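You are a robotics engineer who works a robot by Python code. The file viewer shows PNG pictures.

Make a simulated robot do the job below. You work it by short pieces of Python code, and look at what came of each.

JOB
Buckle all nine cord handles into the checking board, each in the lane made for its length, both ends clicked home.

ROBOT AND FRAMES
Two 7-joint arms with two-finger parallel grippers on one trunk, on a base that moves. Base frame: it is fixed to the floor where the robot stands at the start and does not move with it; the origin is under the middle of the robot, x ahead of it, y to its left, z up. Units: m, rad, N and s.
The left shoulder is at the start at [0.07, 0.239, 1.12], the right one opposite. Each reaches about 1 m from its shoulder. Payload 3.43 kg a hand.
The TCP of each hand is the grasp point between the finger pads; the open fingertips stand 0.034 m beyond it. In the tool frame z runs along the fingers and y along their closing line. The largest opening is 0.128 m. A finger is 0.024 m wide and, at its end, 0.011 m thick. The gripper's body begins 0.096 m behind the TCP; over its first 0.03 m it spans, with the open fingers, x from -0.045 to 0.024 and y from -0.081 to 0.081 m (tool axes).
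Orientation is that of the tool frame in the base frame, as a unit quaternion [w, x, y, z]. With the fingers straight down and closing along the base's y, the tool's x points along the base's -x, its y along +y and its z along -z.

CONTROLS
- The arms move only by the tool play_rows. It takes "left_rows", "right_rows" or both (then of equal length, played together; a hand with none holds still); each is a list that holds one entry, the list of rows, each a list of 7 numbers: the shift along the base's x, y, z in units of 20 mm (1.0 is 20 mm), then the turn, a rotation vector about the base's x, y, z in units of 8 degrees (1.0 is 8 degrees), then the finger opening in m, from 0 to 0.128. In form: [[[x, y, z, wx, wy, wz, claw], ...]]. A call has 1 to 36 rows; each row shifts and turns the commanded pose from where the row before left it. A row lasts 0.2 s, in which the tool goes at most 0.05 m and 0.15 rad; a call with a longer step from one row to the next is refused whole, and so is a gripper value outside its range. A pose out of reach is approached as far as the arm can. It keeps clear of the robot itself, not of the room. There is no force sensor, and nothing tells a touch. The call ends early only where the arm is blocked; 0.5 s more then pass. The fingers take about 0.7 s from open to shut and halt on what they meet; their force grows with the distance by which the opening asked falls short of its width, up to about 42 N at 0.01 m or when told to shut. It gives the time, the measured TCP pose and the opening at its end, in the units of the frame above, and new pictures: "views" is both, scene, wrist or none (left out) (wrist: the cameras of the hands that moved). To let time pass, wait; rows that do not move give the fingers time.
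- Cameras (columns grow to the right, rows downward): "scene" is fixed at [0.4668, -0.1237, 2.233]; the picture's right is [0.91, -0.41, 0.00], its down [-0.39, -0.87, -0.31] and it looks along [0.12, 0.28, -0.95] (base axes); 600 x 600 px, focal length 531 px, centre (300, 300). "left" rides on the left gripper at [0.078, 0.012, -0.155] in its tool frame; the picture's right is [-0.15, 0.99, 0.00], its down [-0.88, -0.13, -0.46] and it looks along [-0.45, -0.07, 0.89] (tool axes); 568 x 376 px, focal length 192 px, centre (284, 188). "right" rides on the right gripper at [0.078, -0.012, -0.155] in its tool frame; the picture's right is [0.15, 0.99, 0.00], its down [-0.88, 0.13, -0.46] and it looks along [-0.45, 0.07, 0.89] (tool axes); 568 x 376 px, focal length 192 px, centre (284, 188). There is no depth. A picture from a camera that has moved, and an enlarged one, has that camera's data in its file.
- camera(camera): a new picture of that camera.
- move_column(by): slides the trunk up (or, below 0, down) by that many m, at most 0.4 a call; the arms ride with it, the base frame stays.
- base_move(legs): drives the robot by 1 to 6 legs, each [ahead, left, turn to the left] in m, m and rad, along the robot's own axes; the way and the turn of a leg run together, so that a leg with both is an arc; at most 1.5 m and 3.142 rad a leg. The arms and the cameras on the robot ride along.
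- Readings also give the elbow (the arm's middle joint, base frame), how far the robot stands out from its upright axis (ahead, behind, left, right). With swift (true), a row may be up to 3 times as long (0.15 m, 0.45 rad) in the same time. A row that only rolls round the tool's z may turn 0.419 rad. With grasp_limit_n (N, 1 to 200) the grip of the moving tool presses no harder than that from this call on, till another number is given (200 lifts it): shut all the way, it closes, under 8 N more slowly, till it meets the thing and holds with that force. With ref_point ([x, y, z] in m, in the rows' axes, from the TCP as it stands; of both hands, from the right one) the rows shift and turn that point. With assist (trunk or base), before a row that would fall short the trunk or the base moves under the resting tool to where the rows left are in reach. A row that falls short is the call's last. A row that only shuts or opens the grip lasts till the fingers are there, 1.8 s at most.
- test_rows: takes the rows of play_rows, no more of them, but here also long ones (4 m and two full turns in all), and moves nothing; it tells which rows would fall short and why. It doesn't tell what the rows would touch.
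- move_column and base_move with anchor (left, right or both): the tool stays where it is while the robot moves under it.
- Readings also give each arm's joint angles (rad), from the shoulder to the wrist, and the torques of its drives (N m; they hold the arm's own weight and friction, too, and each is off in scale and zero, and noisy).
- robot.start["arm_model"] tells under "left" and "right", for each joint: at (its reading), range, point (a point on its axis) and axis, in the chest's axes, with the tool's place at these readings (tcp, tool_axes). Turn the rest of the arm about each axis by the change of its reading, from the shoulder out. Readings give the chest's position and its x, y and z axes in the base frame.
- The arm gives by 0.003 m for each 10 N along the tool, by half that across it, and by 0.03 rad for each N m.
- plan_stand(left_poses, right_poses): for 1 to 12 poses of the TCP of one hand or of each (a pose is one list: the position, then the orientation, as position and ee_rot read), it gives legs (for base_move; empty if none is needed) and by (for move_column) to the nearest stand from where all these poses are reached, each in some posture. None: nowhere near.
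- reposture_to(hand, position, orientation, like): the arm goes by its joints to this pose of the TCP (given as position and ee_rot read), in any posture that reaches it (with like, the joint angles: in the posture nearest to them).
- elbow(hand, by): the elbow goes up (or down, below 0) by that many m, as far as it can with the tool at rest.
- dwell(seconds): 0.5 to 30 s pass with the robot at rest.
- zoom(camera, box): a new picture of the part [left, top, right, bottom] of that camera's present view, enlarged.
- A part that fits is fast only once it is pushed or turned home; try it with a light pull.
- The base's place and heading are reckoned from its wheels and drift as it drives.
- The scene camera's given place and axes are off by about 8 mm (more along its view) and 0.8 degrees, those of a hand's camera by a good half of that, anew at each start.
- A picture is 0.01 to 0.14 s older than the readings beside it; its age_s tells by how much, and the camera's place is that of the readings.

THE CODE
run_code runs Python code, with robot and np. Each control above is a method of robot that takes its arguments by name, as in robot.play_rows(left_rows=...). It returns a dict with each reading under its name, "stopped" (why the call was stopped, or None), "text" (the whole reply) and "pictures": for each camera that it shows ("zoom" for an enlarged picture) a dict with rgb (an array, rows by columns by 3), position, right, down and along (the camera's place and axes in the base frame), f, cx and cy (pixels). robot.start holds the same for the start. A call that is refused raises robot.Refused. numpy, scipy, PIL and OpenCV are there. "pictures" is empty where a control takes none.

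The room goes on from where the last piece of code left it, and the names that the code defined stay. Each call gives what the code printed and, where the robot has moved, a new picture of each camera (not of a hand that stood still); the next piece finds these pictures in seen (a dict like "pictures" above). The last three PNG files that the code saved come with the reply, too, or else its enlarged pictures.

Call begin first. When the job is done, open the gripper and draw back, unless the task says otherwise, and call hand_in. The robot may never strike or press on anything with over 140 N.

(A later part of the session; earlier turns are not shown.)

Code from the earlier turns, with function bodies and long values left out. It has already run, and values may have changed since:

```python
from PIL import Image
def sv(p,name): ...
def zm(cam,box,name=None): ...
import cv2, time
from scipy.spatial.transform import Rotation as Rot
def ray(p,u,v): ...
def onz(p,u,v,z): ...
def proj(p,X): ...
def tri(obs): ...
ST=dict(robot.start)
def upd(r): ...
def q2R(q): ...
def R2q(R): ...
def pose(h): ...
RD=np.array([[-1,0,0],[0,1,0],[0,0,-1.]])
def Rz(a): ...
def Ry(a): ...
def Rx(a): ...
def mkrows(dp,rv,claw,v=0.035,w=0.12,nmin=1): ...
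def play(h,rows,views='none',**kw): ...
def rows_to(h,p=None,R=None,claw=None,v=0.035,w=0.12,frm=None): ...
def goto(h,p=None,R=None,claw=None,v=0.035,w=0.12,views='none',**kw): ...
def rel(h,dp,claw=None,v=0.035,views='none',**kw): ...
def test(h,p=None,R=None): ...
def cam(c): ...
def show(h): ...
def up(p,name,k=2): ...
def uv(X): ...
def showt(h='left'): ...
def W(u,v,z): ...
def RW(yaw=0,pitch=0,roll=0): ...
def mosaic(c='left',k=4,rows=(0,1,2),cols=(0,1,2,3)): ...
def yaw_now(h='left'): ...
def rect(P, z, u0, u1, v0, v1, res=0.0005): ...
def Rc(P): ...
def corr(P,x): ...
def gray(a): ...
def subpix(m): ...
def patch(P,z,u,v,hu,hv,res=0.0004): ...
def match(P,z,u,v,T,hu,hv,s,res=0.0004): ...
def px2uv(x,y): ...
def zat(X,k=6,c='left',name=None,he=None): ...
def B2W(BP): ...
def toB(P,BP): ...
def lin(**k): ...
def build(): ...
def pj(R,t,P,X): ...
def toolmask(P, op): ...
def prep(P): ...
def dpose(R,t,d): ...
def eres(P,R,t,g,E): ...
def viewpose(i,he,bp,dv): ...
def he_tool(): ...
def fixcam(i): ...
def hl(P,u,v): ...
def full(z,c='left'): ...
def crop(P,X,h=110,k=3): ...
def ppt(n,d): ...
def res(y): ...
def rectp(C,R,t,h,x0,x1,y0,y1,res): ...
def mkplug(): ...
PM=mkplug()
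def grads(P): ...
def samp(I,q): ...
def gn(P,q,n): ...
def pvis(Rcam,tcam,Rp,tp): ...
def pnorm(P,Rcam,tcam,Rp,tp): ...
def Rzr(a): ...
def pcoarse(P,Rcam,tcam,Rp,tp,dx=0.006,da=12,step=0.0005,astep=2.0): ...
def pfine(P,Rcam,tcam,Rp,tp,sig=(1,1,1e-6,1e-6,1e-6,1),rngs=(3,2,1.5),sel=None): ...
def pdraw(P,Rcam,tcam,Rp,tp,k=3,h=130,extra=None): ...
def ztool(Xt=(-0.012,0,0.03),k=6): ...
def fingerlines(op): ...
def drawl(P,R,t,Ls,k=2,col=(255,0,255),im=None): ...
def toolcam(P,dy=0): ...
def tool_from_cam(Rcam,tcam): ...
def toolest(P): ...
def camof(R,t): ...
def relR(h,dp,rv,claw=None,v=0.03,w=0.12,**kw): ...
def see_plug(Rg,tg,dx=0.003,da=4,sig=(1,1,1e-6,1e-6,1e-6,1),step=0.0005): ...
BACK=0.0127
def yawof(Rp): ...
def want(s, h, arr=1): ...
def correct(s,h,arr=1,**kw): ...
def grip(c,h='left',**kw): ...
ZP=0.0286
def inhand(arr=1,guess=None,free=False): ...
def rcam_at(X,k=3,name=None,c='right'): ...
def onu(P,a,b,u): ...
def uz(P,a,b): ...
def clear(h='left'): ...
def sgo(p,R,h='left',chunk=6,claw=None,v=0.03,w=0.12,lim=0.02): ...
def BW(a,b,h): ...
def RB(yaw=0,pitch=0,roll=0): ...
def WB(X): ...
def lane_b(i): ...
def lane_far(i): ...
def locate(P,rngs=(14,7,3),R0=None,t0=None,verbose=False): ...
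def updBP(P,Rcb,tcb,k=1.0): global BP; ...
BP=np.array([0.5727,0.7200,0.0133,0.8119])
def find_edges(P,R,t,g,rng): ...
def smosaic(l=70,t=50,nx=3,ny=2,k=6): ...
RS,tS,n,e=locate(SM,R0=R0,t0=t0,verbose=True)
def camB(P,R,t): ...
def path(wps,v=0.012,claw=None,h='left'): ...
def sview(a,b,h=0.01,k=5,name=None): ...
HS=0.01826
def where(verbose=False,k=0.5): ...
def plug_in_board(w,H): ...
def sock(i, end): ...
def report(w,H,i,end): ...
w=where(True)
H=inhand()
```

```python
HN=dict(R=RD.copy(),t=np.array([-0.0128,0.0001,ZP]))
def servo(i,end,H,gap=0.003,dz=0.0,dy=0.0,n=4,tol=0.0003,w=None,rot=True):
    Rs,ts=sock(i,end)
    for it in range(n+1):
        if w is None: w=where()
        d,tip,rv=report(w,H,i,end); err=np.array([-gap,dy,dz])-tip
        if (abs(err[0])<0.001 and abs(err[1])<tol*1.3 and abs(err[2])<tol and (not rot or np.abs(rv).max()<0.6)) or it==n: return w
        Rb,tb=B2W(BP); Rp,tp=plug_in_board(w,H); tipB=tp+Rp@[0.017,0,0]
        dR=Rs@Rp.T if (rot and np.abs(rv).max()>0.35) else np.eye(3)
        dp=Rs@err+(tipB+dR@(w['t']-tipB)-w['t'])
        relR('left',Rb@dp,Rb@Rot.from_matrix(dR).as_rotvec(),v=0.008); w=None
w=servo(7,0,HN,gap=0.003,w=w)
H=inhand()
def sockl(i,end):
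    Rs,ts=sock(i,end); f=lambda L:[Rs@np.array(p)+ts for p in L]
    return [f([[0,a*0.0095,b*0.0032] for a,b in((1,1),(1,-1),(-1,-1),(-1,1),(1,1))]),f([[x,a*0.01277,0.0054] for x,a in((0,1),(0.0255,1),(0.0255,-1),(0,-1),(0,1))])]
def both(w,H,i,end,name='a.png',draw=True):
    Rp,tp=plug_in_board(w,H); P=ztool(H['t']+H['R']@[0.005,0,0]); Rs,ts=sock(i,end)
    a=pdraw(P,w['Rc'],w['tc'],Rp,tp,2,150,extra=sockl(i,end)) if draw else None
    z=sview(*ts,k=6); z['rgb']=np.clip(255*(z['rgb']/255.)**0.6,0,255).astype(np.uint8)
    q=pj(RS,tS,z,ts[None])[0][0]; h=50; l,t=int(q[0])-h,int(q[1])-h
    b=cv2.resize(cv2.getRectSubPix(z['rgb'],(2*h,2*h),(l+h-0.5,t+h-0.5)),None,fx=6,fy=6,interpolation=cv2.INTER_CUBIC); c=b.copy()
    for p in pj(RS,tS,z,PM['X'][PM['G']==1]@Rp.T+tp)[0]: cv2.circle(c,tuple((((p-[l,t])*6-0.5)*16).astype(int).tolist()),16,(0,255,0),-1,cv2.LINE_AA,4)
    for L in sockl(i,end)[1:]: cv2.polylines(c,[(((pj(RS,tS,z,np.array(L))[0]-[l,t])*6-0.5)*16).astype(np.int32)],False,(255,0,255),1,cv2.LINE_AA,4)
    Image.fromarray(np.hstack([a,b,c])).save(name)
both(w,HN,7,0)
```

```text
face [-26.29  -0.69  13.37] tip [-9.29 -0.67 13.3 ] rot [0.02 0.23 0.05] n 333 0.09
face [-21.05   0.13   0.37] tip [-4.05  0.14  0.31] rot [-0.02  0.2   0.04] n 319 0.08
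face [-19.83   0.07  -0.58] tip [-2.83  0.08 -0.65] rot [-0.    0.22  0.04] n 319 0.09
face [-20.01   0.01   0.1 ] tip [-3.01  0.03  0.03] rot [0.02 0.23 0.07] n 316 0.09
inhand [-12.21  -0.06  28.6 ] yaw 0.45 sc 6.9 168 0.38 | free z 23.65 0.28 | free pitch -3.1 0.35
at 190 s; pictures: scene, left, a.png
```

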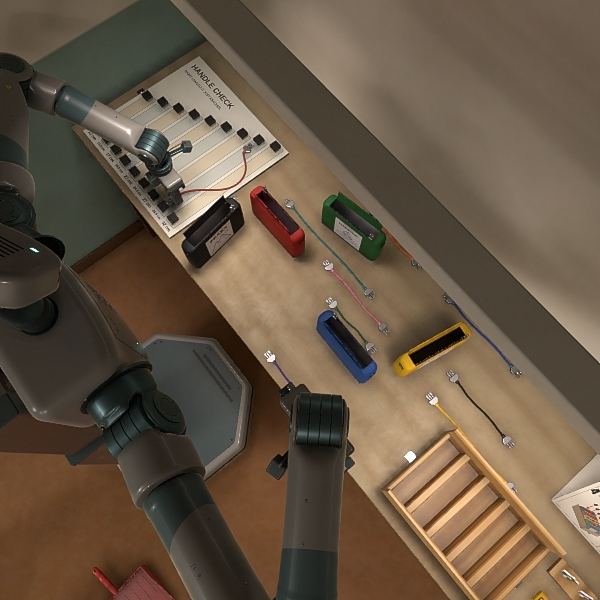

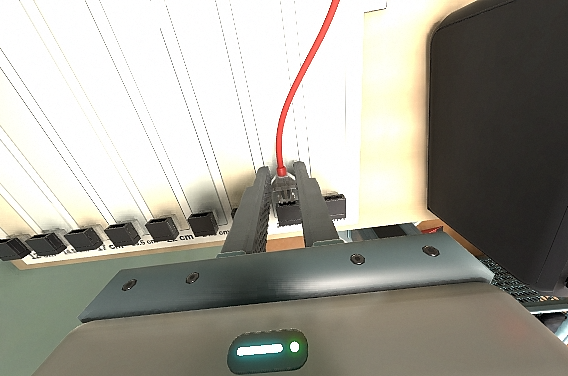

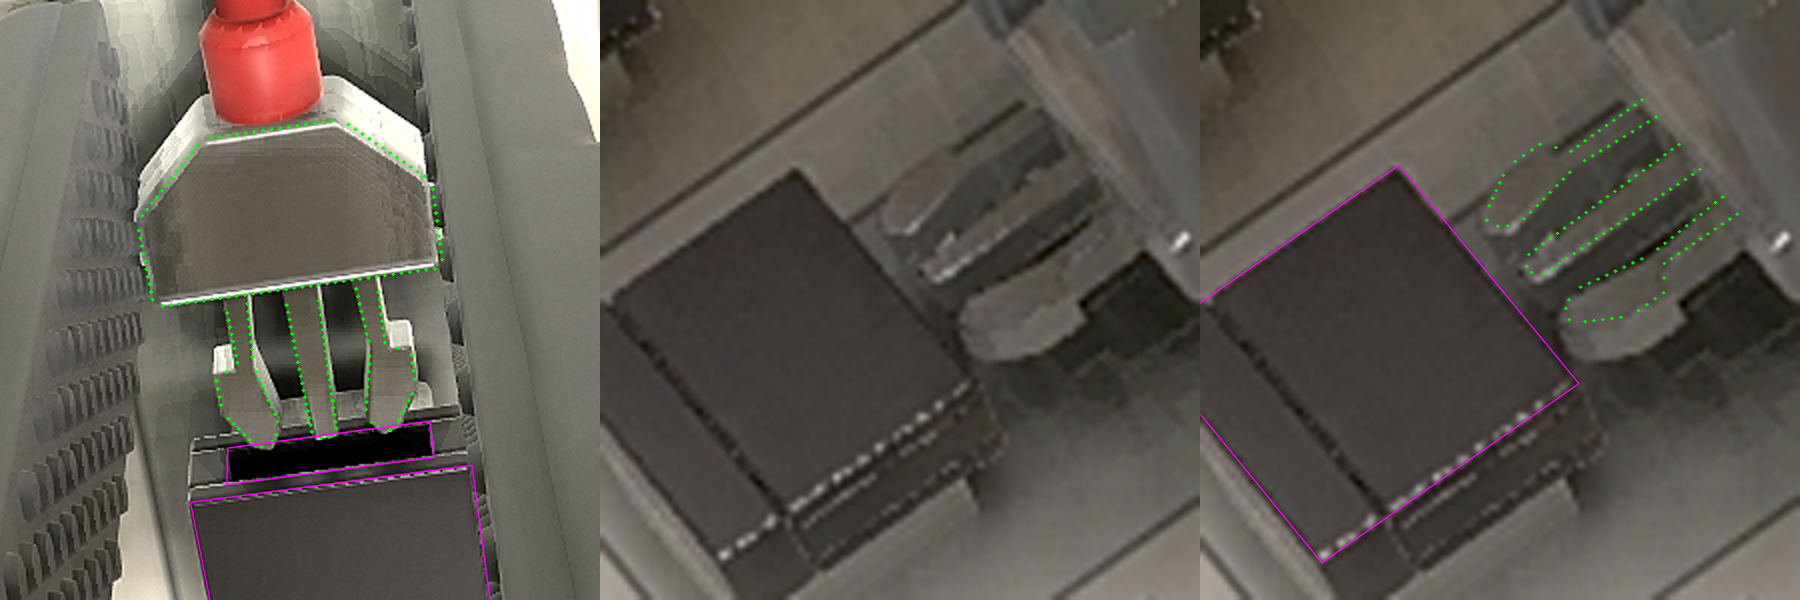

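```python
def adv(i,end,dx,dy=0,dz=0,v=0.003,**kw):
    Rs,ts=sock(i,end); Rb,tb=B2W(BP); return rel('left',Rb@Rs@np.array([dx,dy,dz]),v=v,**kw)
print(ST['left_joint torques'])
adv(7,0,0.006); print(ST['left_joint torques'])
w=where(); report(w,HN,7,0); both(w,HN,7,0)
```

```text
[14.9, 6.0, 6.98, 4.78, 0.15, -0.08, -0.14]
[13.47, 5.81, 5.97, 5.5, 0.41, -0.12, -0.07]
face [-14.33  -0.87   0.31] tip [ 2.67 -0.85  0.23] rot [-0.01  0.28  0.08] n 313 0.1
at 191 s; pictures: scene, left, a.png
```

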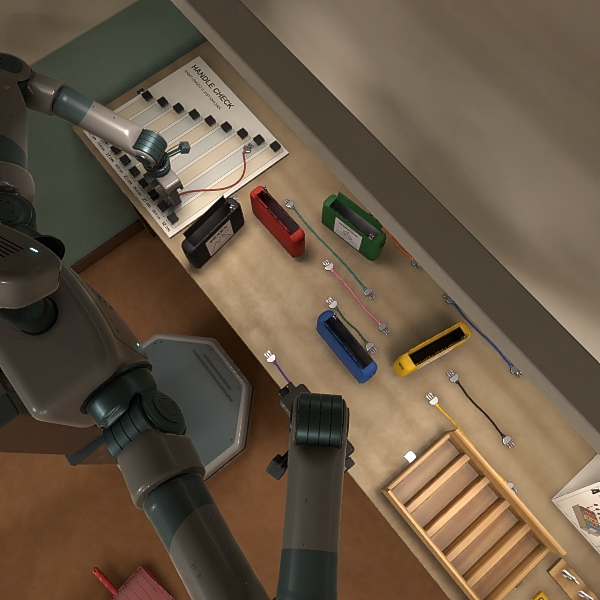

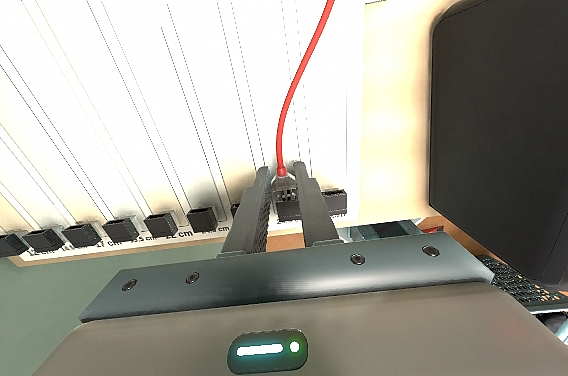

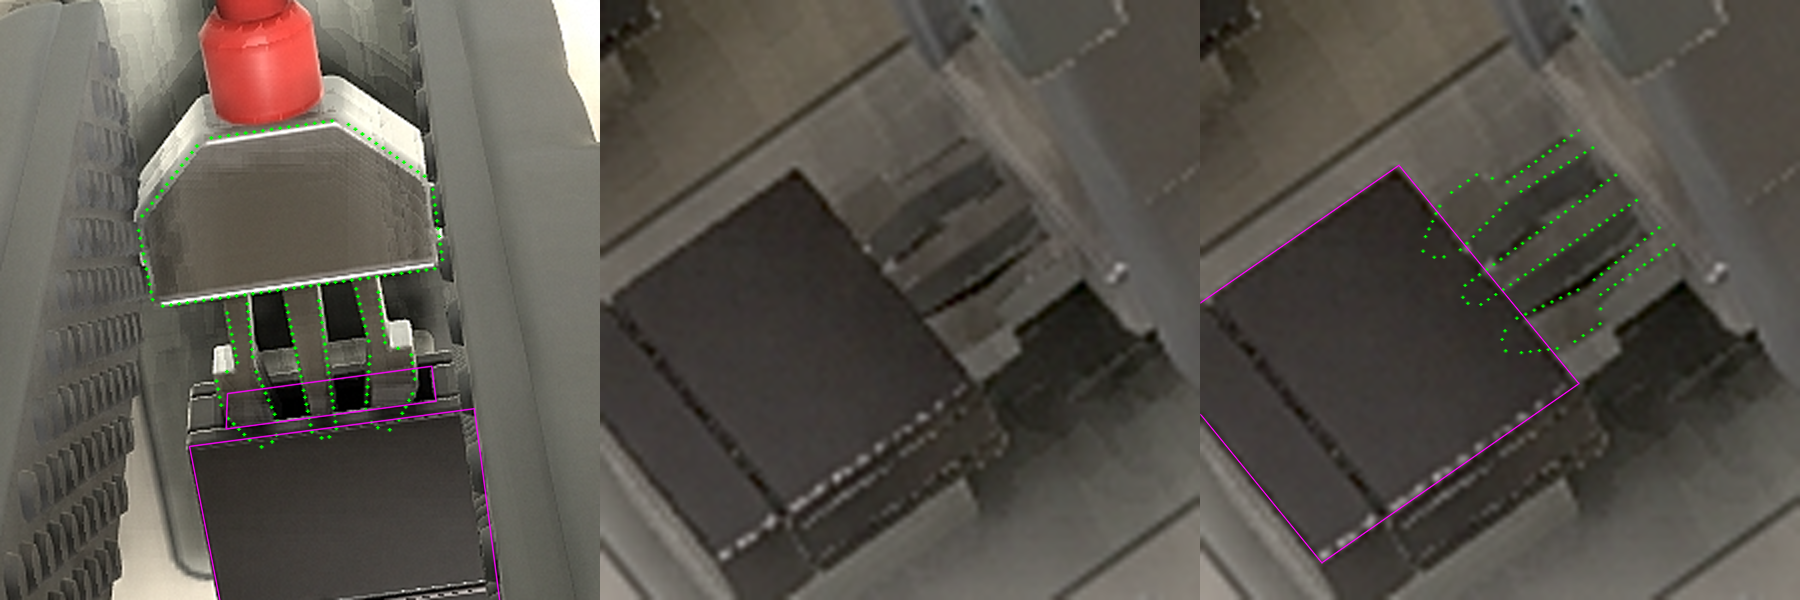

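```python
for dx in(0.005,0.004,0.003):
    d,tip,rv=report(w,HN,7,0)
    adv(7,0,dx,dy=-0.7*tip[1],dz=-0.5*tip[2]); print(ST['left_joint torques'])
    w=where()
report(w,HN,7,0); both(w,HN,7,0)
```

```text
face [-14.33  -0.87   0.31] tip [ 2.67 -0.85  0.23] rot [-0.01  0.28  0.08] n 313 0.1
[10.13, 7.33, 3.93, 6.62, 1.38, 0.36, -0.05]
face [-12.15   0.12   0.36] tip [4.85 0.14 0.21] rot [0.02 0.53 0.05] n 314 0.09
[10.32, 7.5, 4.2, 6.4, 1.21, 0.42, -0.08]
face [-7.73  0.29  0.39] tip [9.27 0.31 0.22] rot [0.04 0.58 0.06] n 307 0.09
[8.9, 7.98, 2.72, 7.24, 2.32, 0.81, -0.13]
face [-6.67  0.31  0.45] tip [10.33  0.31  0.2 ] rot [0.07 0.84 0.01] n 310 0.1
at 193 s; pictures: scene, left, a.png
```

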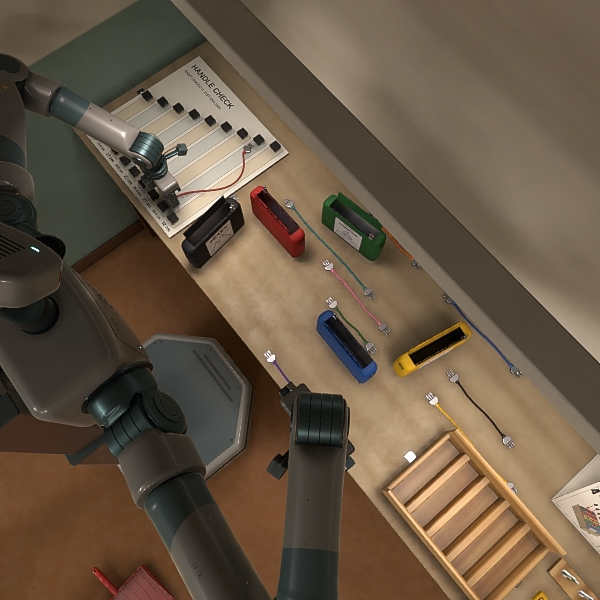

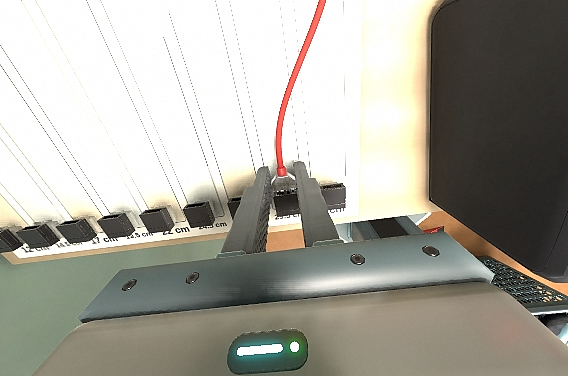

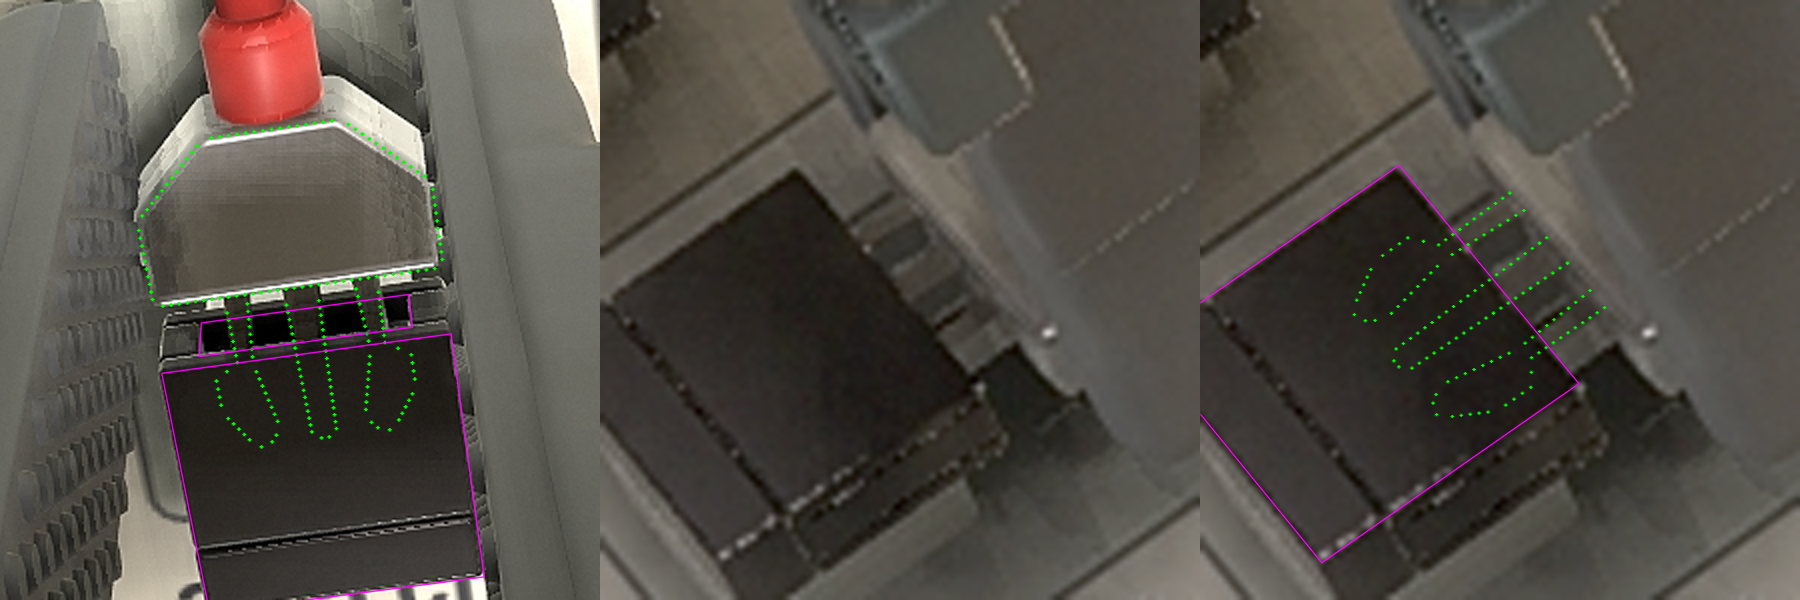

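```python
for dx in(0.003,0.003,0.003):
    adv(7,0,dx); print(ST['left_joint torques'])
    w=where(); d,tip,rv=report(w,HN,7,0)
    if d[0]>-0.0006: break
both(w,HN,7,0)
```

```text
[6.45, 7.97, 1.09, 8.45, 2.82, 1.05, -0.02]
face [-6.02  0.32  0.46] tip [10.98  0.32  0.18] rot [ 0.07  0.93 -0.01] n 318 0.11
[4.67, 8.61, -0.5, 9.64, 3.8, 1.44, -0.07]
face [-3.98  0.36  0.51] tip [13.01  0.36  0.17] rot [ 0.14  1.14 -0.01] n 314 0.11
[4.54, 8.4, -0.53, 9.42, 3.8, 1.4, -0.02]
face [-1.24  0.37  0.43] tip [15.76  0.36  0.11] rot [ 0.14  1.08 -0.03] n 312 0.12
at 195 s; pictures: scene, left, a.png
```

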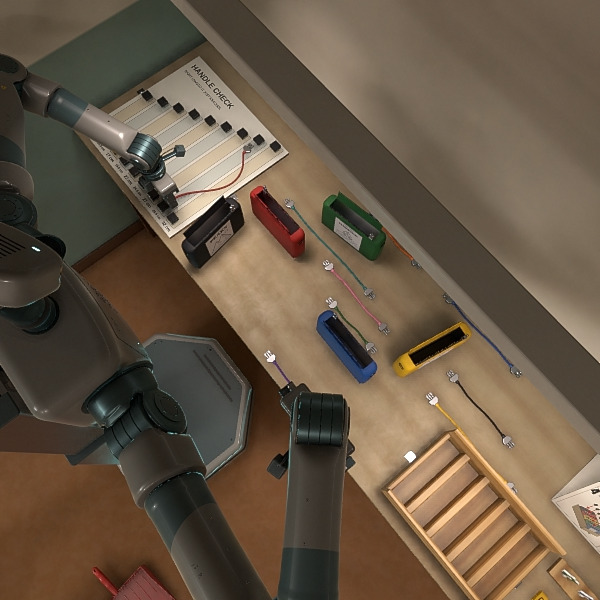

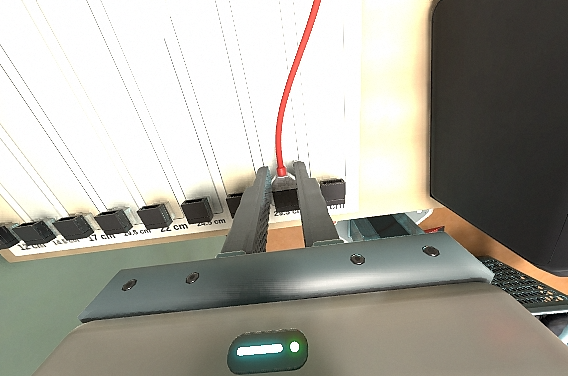

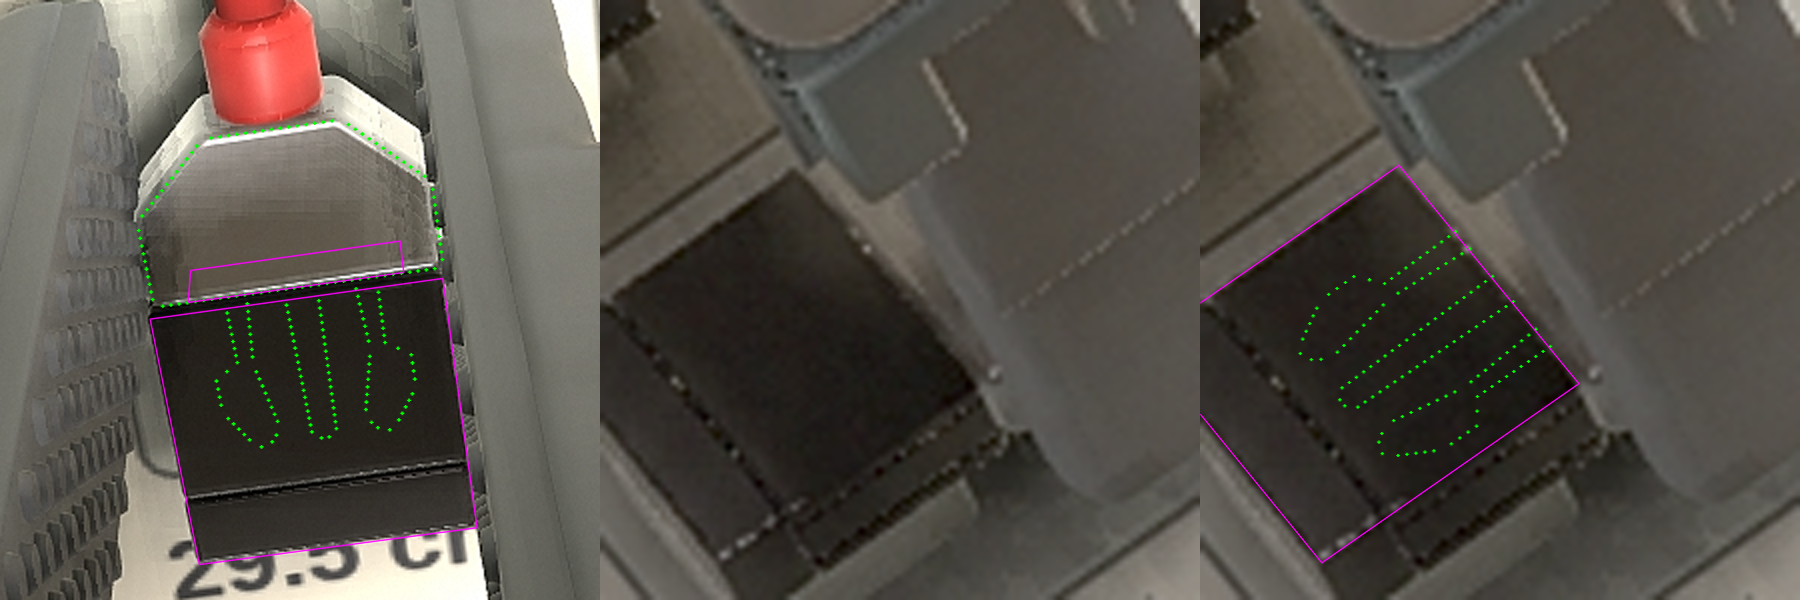

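```python
for dx in(0.002,0.002):
    adv(7,0,dx); print(ST['left_joint torques'])
    w=where(); d,tip,rv=report(w,HN,7,0)
both(w,HN,7,0)
```

```text
[4.05, 8.84, -0.94, 9.91, 3.96, 1.49, 0.02]
face [-1.2   0.38  0.48] tip [15.8   0.35  0.1 ] rot [ 0.13  1.28 -0.1 ] n 315 0.13
[1.78, 9.35, -2.78, 11.17, 5.2, 2.08, -0.04]
face [-1.11  0.39  0.51] tip [15.88  0.37  0.04] rot [ 0.14  1.6  -0.08] n 314 0.12
at 196 s; pictures: scene, a.png
```

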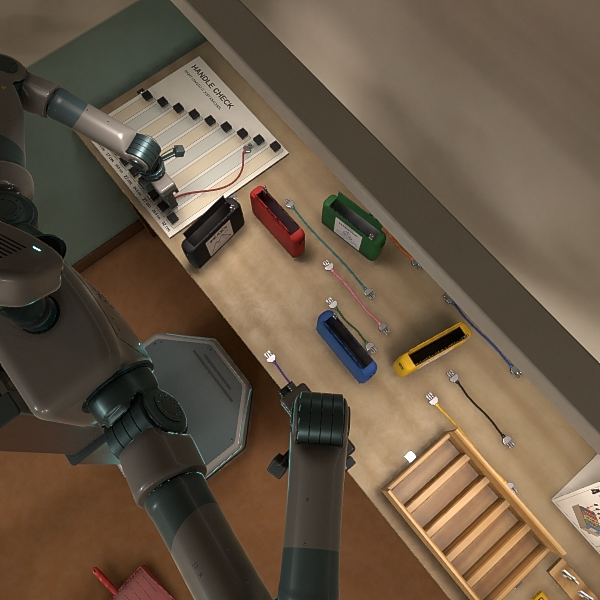

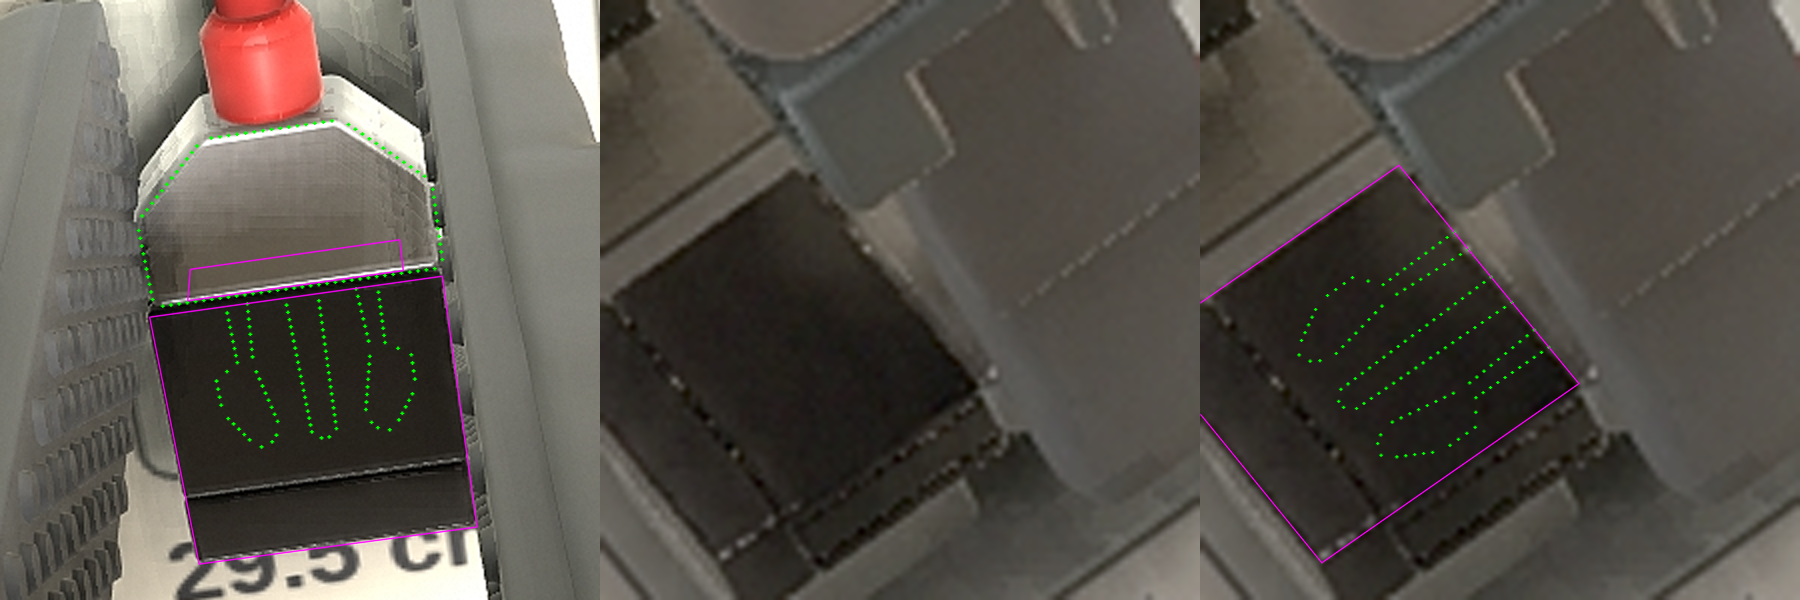

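```python
for dx in(-0.012,-0.004,-0.003):
    adv(7,0,dx,v=0.004); print(ST['left_joint torques'])
    w=where(); d,tip,rv=report(w,HN,7,0)
both(w,HN,7,0)
```

```text
[13.05, 7.02, 5.84, 4.77, 0.46, 0.34, -0.09]
face [-0.99  0.43  0.24] tip [16.01  0.43  0.13] rot [ 0.17  0.36 -0.02] n 311 0.11
[16.61, 5.71, 8.85, 2.72, -1.32, -0.81, -0.11]
face [-1.01  0.43  0.06] tip [15.99  0.44  0.18] rot [ 0.1  -0.39  0.02] n 303 0.1
[19.89, 5.76, 11.43, 0.8, -2.75, -1.15, -0.19]
face [-1.21  0.38 -0.06] tip [15.79  0.4   0.23] rot [ 0.2  -0.97  0.06] n 292 0.11
at 198 s; pictures: scene, a.png
```

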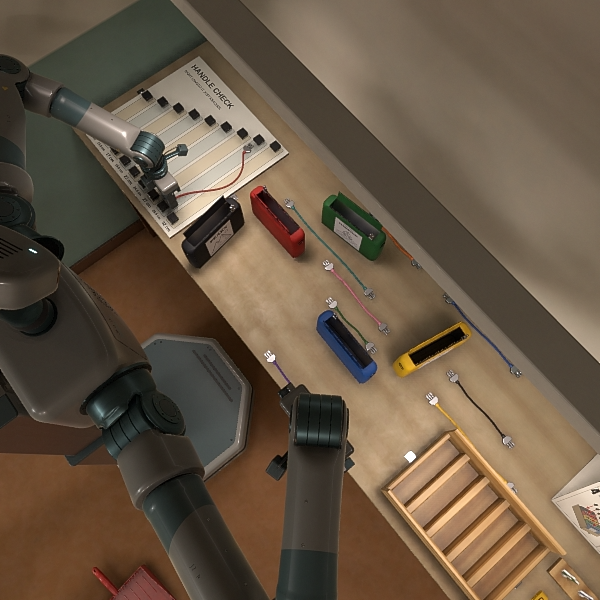

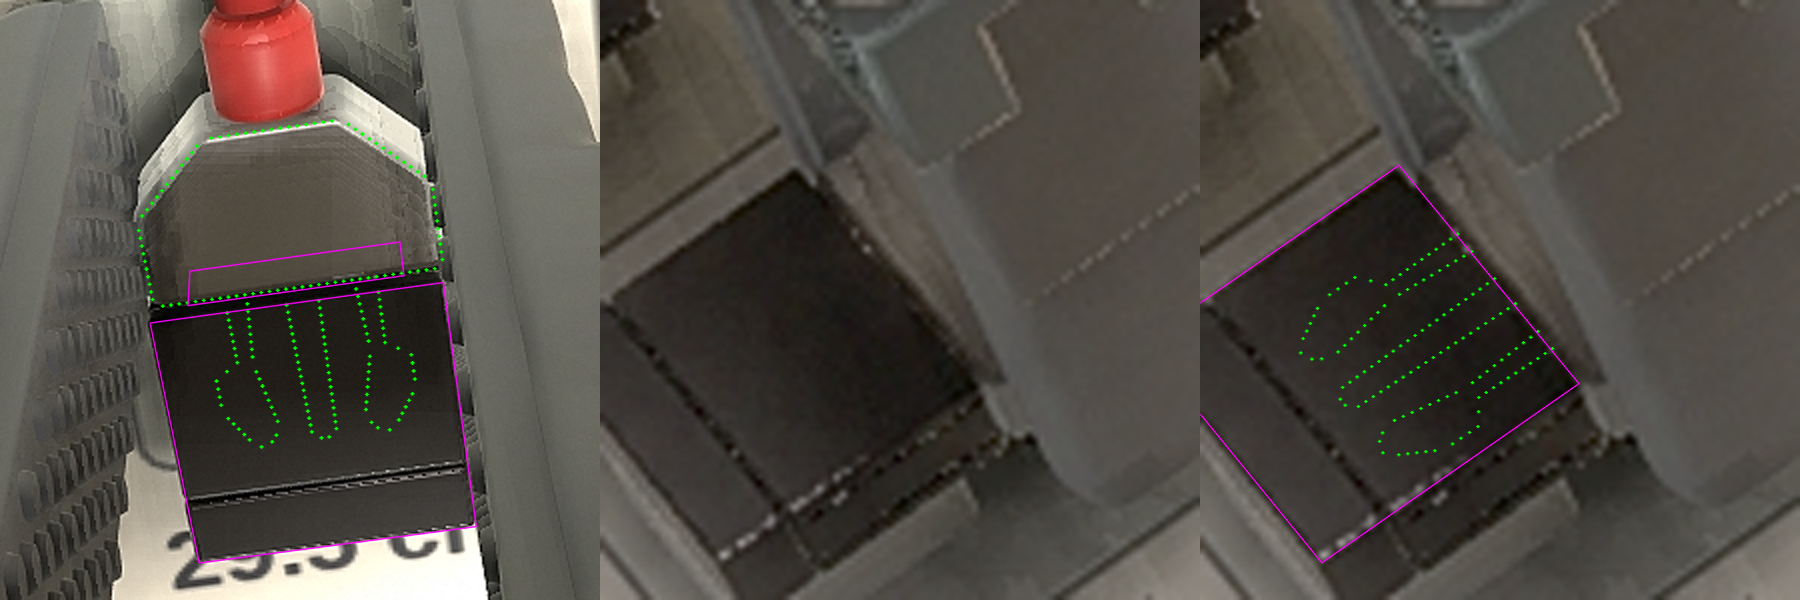

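```python
adv(7,0,0.0065,v=0.004); print(ST['left_joint torques'])
grip(0.038); rel('left',[0,0,0.06],v=0.015)
w=where(); P=ztool(w['R'].T@(sock(7,0)[1]-w['t']))
def seated(w,i,end,P=None):
    Rs,ts=sock(i,end)
    if P is None: P=ztool(w['R'].T@(ts-w['t']))
    Rp,tp,d,n,e=pfine(P,w['Rc'],w['tc'],Rs,ts-Rs[:,0]*0.001,sel=(PM['G']==0),rngs=(4,2,1.5))
    print('seated',i,end,(Rs.T@(tp-ts)*1000).round(2),np.degrees(d[5]).round(2),n,round(e,2))
    return pdraw(P,w['Rc'],w['tc'],Rp,tp,2,130),P
im,P=seated(w,7,0,P); Image.fromarray(np.hstack([im,cv2.resize(cv2.getRectSubPix(P['rgb'],(174,174),(284,188)),(520,520),interpolation=cv2.INTER_CUBIC)])).save('a.png')
z=sview(0.29,-0.15,0.005,6,'b.png'); z2=sview(0.0,-0.15,0.005,6,'c.png')
```

```text
[13.23, 6.81, 6.76, 4.12, -0.51, -0.48, -0.08]
seated 7 0 [-1.69  0.15  0.  ] -2.79 57 0.22
at 201 s; pictures: scene, left, a.png, b.png, c.png
```

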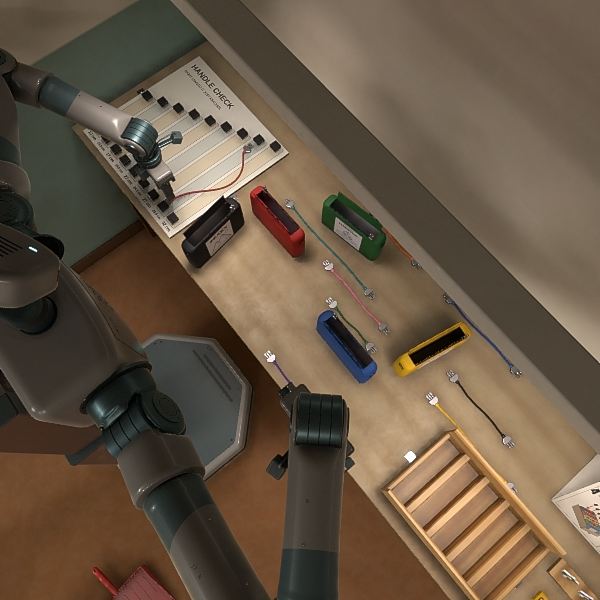

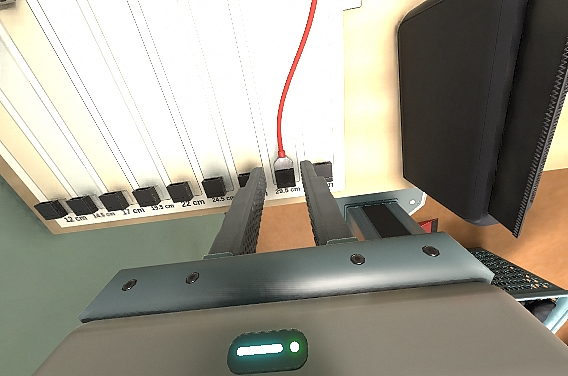

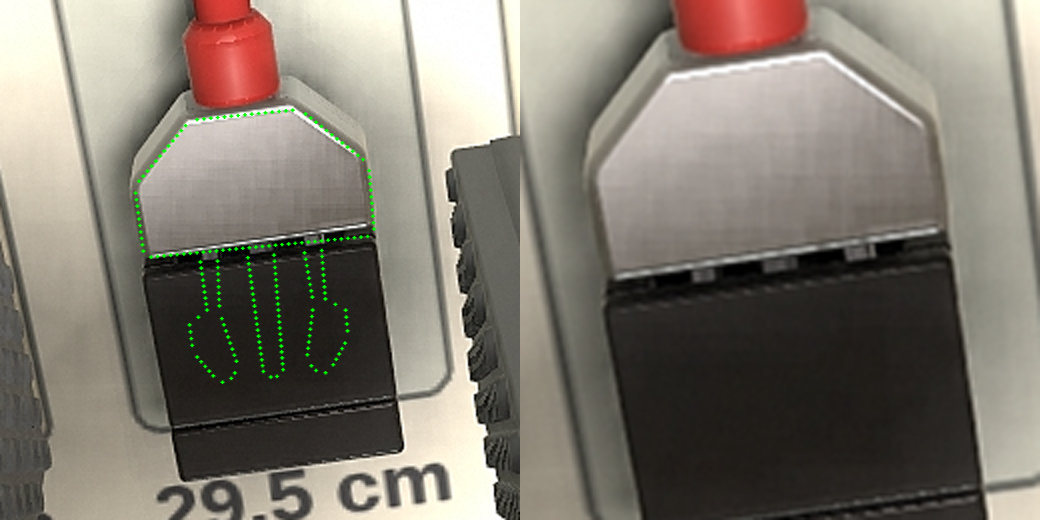

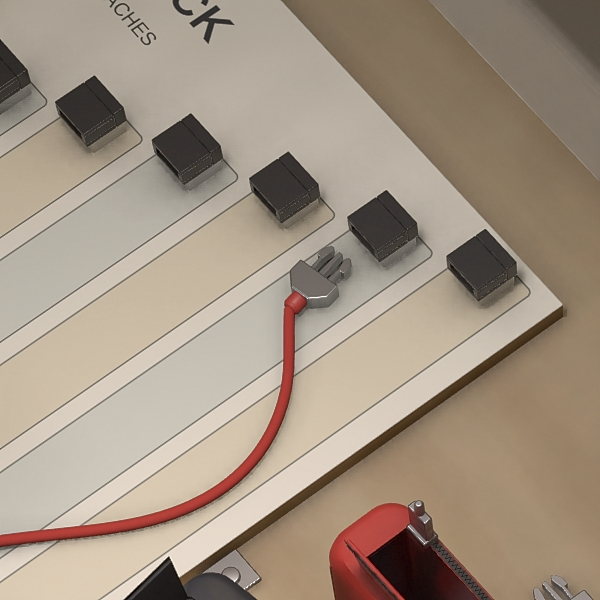

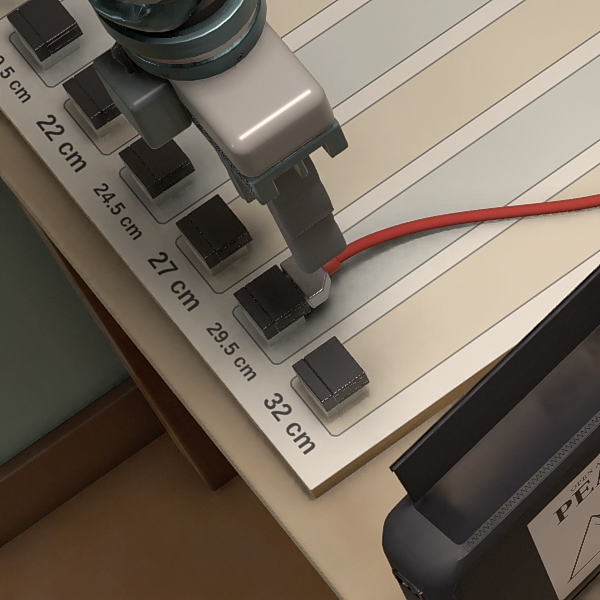

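```python
HP=0.0053
def findB_scene(a,b,yaw=0,dx=0.012,da=45,h=HP):
    z=sview(a,b,h,6); z['rgb']=np.clip(z['rgb'].astype(float)*1.6,0,255).astype(np.uint8)
    sc,Rp,tp=pcoarse(z,RS,tS,Rz(yaw),np.array([a,b,h]),dx=dx,da=da,step=0.0008,astep=4)
    print('scene plug',tp,np.degrees(yawof(Rp)).round(1),round(float(sc),1)); return Rp,tp,pdraw(z,RS,tS,Rp,tp,4,60)
print(onz(z,330,277,0.01))
Rp,tp,im=findB_scene(*onz(z,330,277,0.01)[:2]); Image.fromarray(im).save('a.png')
yb=np.degrees(yawof(Rp))
ok=sgo(BW(0.15,-0.13,0.15),RB(90),claw=0.04)
tw=tp-BACK*Rp[:,0]
ok=ok and sgo(BW(tw[0],tw[1],0.12),RB(yb)) and sgo(BW(tw[0],tw[1],0.07),RB(yb)); showt()
def see_plug_b(Rg,tg,dx=0.003,da=5,w=None):
    if w is None: w=where()
    P=ztool(w['R'].T@(tg-w['t'])); sc,Rp,tp=pcoarse(P,w['Rc'],w['tc'],Rg,tg,dx=dx,da=da,astep=1.0); Rp,tp,d,n,e=pfine(P,w['Rc'],w['tc'],Rp,tp)
    pt=w['R'].T@(tp-w['t']); print('plug',tp,np.degrees(yawof(Rp)).round(1),'sc',round(float(sc),1),n,round(e,2),'in tool',(pt*1000).round(1))
    return dict(P=P,R=w['R'],t=w['t'],Rcam=w['Rc'],tcam=w['tc'],Rp=Rp,tp=tp,sc=sc,pt=pt,w=w,im=pdraw(P,w['Rc'],w['tc'],Rp,tp,2,150))
s=see_plug_b(Rp,tp); Image.fromarray(s['im']).save('b.png')
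```

```text
[ 0.3085 -0.1518  0.01  ]
scene plug [ 0.3053 -0.1462  0.0053] 11.0 7.4
left uvz [0.8709 0.5745 0.8808] rv [ 0.1  -0.13 11.71] open 0.0401 q [ 1.339  0.75  -1.695  1.271 -1.658  1.246 -2.395] elb [0.5771 0.7096 1.2276]
plug [ 0.3057 -0.1461  0.0053] 11.9 sc 8.2 175 0.5 in tool [-10.7   1.3  64.5]
at 210 s; pictures: scene, left, a.png, b.png
```

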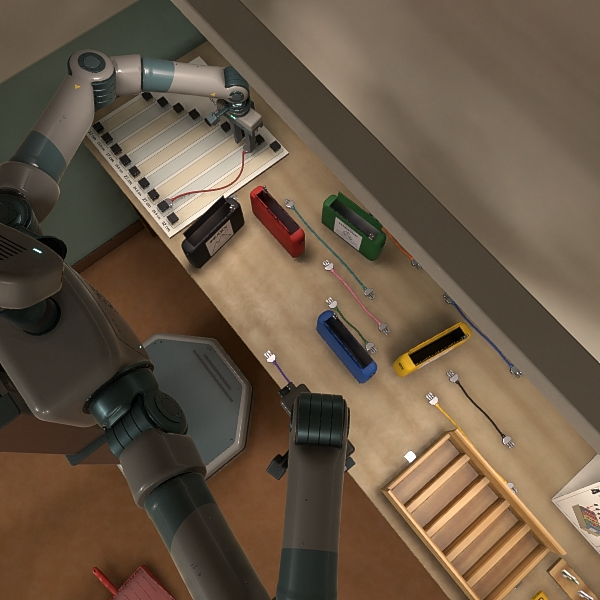

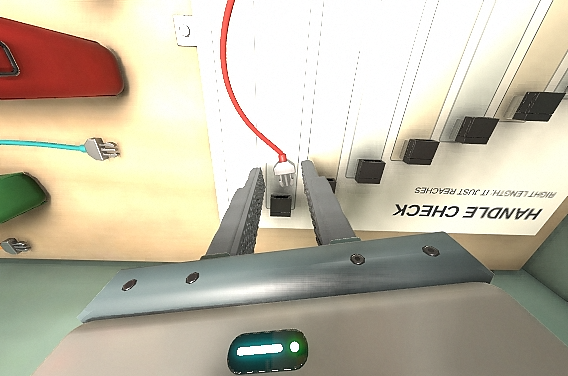

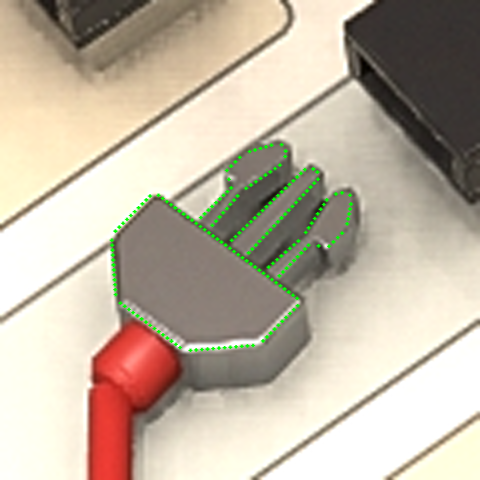

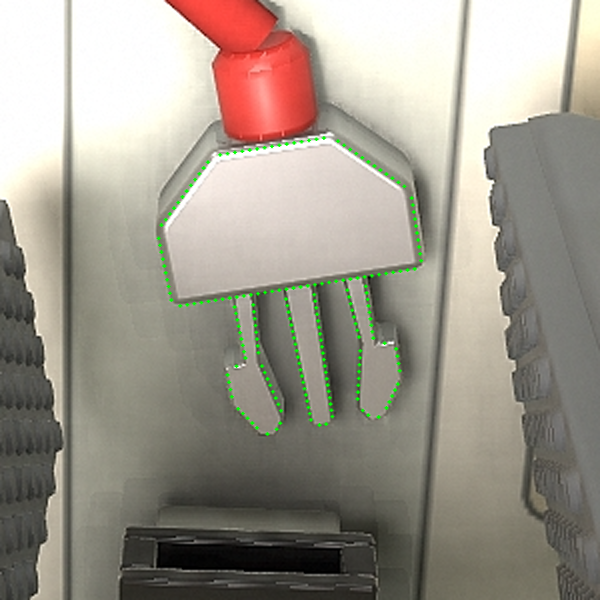

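```python
def correct_b(s,h,arr=1,v=0.01):
    Rw,tw=want(s,h,arr); Rb,tb=B2W(BP); dp=tw-s['t']; rv=Rot.from_matrix(Rw@s['R'].T).as_rotvec()
    relR('left',Rb@dp,Rb@rv,v=v); return dp,np.degrees(rv)
correct_b(s,0.014); s=see_plug_b(s['Rp'],s['tp'],0.002,3)
correct_b(s,0.003); s=see_plug_b(s['Rp'],s['tp'],0.002,3)
correct_b(s,-0.0012,v=0.003); s=see_plug_b(s['Rp'],s['tp'],0.002,3); print(s['t'],ST['left_joint torques'])
if abs(s['pt'][0]+BACK)<0.001 and abs(s['pt'][1])<0.002 and s['pt'][2]<0.0292:
    grip(0.0); print(ST['left_opening']); H1=inhand(); w=where(); print('tool h',w['t'][2])
    rel('left',[0,0,0.0145],v=0.005); H2=inhand()
    Image.fromarray(np.hstack([s['im'],H1['im'],H2['im']])).save('a.png')
```

```text
plug [ 0.3058 -0.1461  0.0053] 12.0 sc 8.0 168 0.48 in tool [-13.7   0.3  42.8]
plug [ 0.3058 -0.1461  0.0053] 12.4 sc 7.6 158 0.44 in tool [-12.5  -0.4  32.7]
plug [ 0.3058 -0.1461  0.0053] 12.5 sc 7.2 160 0.45 in tool [-12.9  -0.5  29.2]
[ 0.2931 -0.1484  0.0345] [23.93, 1.46, 6.56, 2.12, 0.31, -0.4, -0.09]
0.0246
inhand [-12.06   0.04  28.6 ] yaw -0.66 sc 7.4 151 0.43 | free z 25.5 0.47 | free pitch -1.83 0.41
tool h 0.034506027229882386
inhand [-11.75  -0.4   28.6 ] yaw 1.16 sc 7.2 133 0.42 | free z 24.9 0.37 | free pitch -2.07 0.54
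at 215 s; pictures: scene, left, a.png
```

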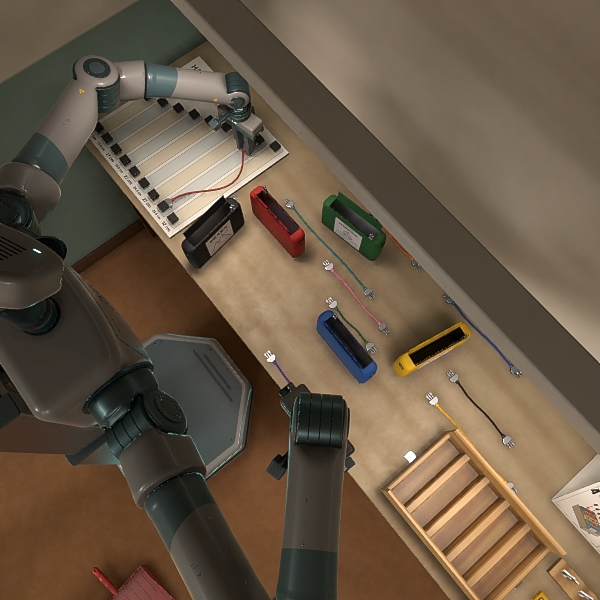

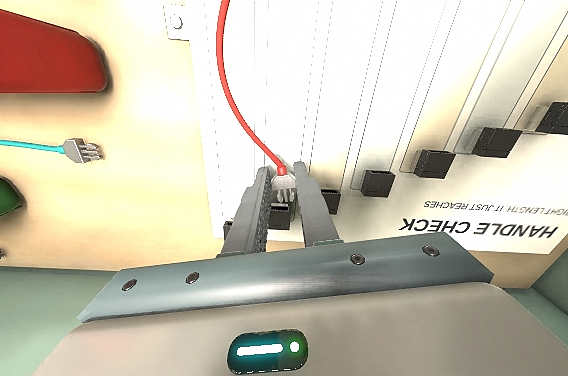

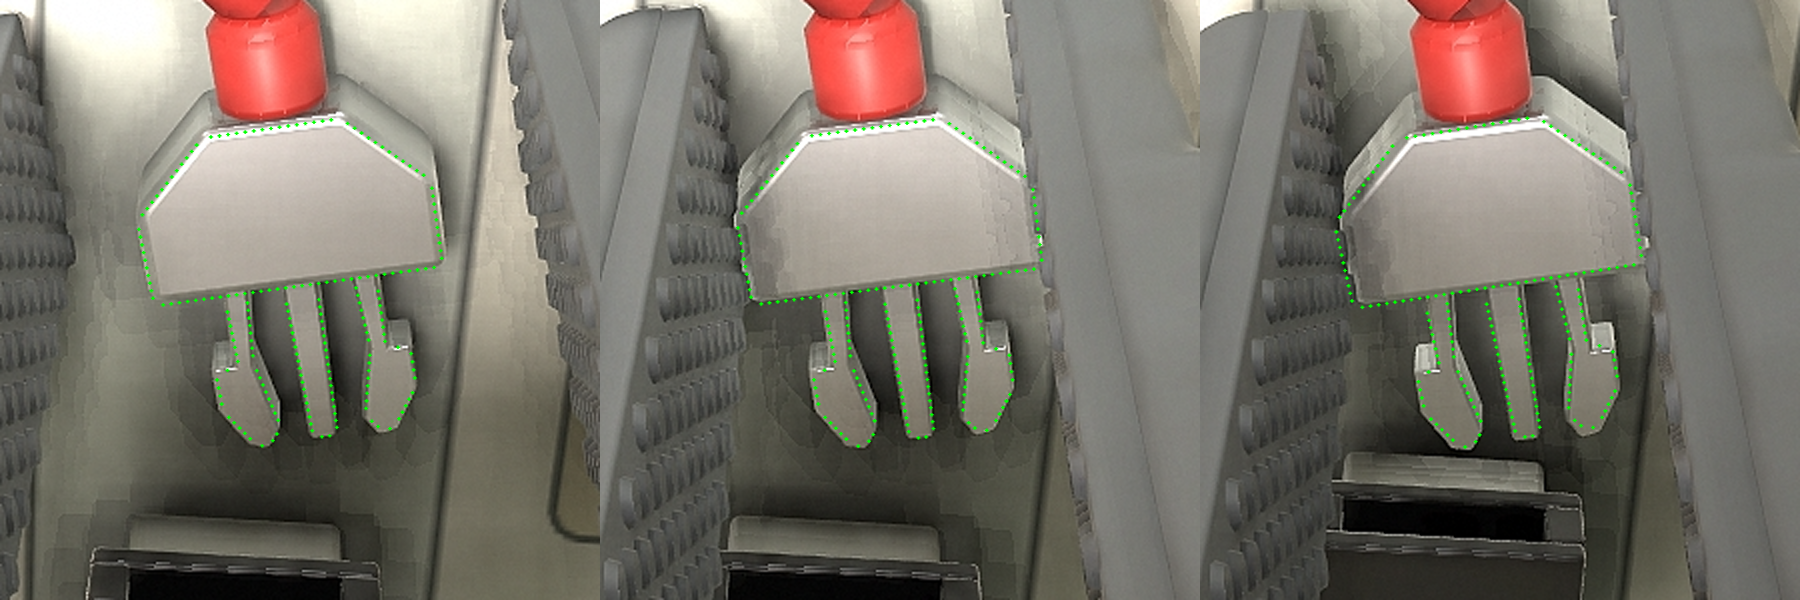

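```python
HN=dict(R=RD.copy(),t=np.array([-0.0125,0.0,0.0291]))
w=servo(7,1,HN,gap=0.008,n=1,dz=0.0005)
w=servo(7,1,HN,gap=0.0025,w=w,n=5)
adv(7,1,0.0055); w=where(); d,tip,rv=report(w,HN,7,1); print(ST['left_joint torques'])
both(w,HN,7,1)
```

```text
face [-26.32   3.66  -1.06] tip [-9.73  7.37 -1.14] rot [-0.05  0.27 12.63] n 205 0.12
face [-25.22   0.19   0.5 ] tip [-8.22  0.15  0.49] rot [-0.28  0.06 -0.13] n 198 0.14
face [-25.22   0.19   0.5 ] tip [-8.22  0.15  0.49] rot [-0.28  0.06 -0.13] n 198 0.14
face [-19.67  -0.44  -0.59] tip [-2.67 -0.48 -0.62] rot [-0.28  0.11 -0.12] n 189 0.16
face [-19.54  -0.33  -0.06] tip [-2.54 -0.37 -0.07] rot [-0.26  0.02 -0.14] n 189 0.14
face [-14.37   0.35   0.15] tip [2.63 0.31 0.11] rot [-0.27  0.12 -0.15] n 184 0.14
[27.45, 1.95, 7.7, 1.39, 0.11, -0.29, -0.15]
at 218 s; pictures: scene, left, a.png
```

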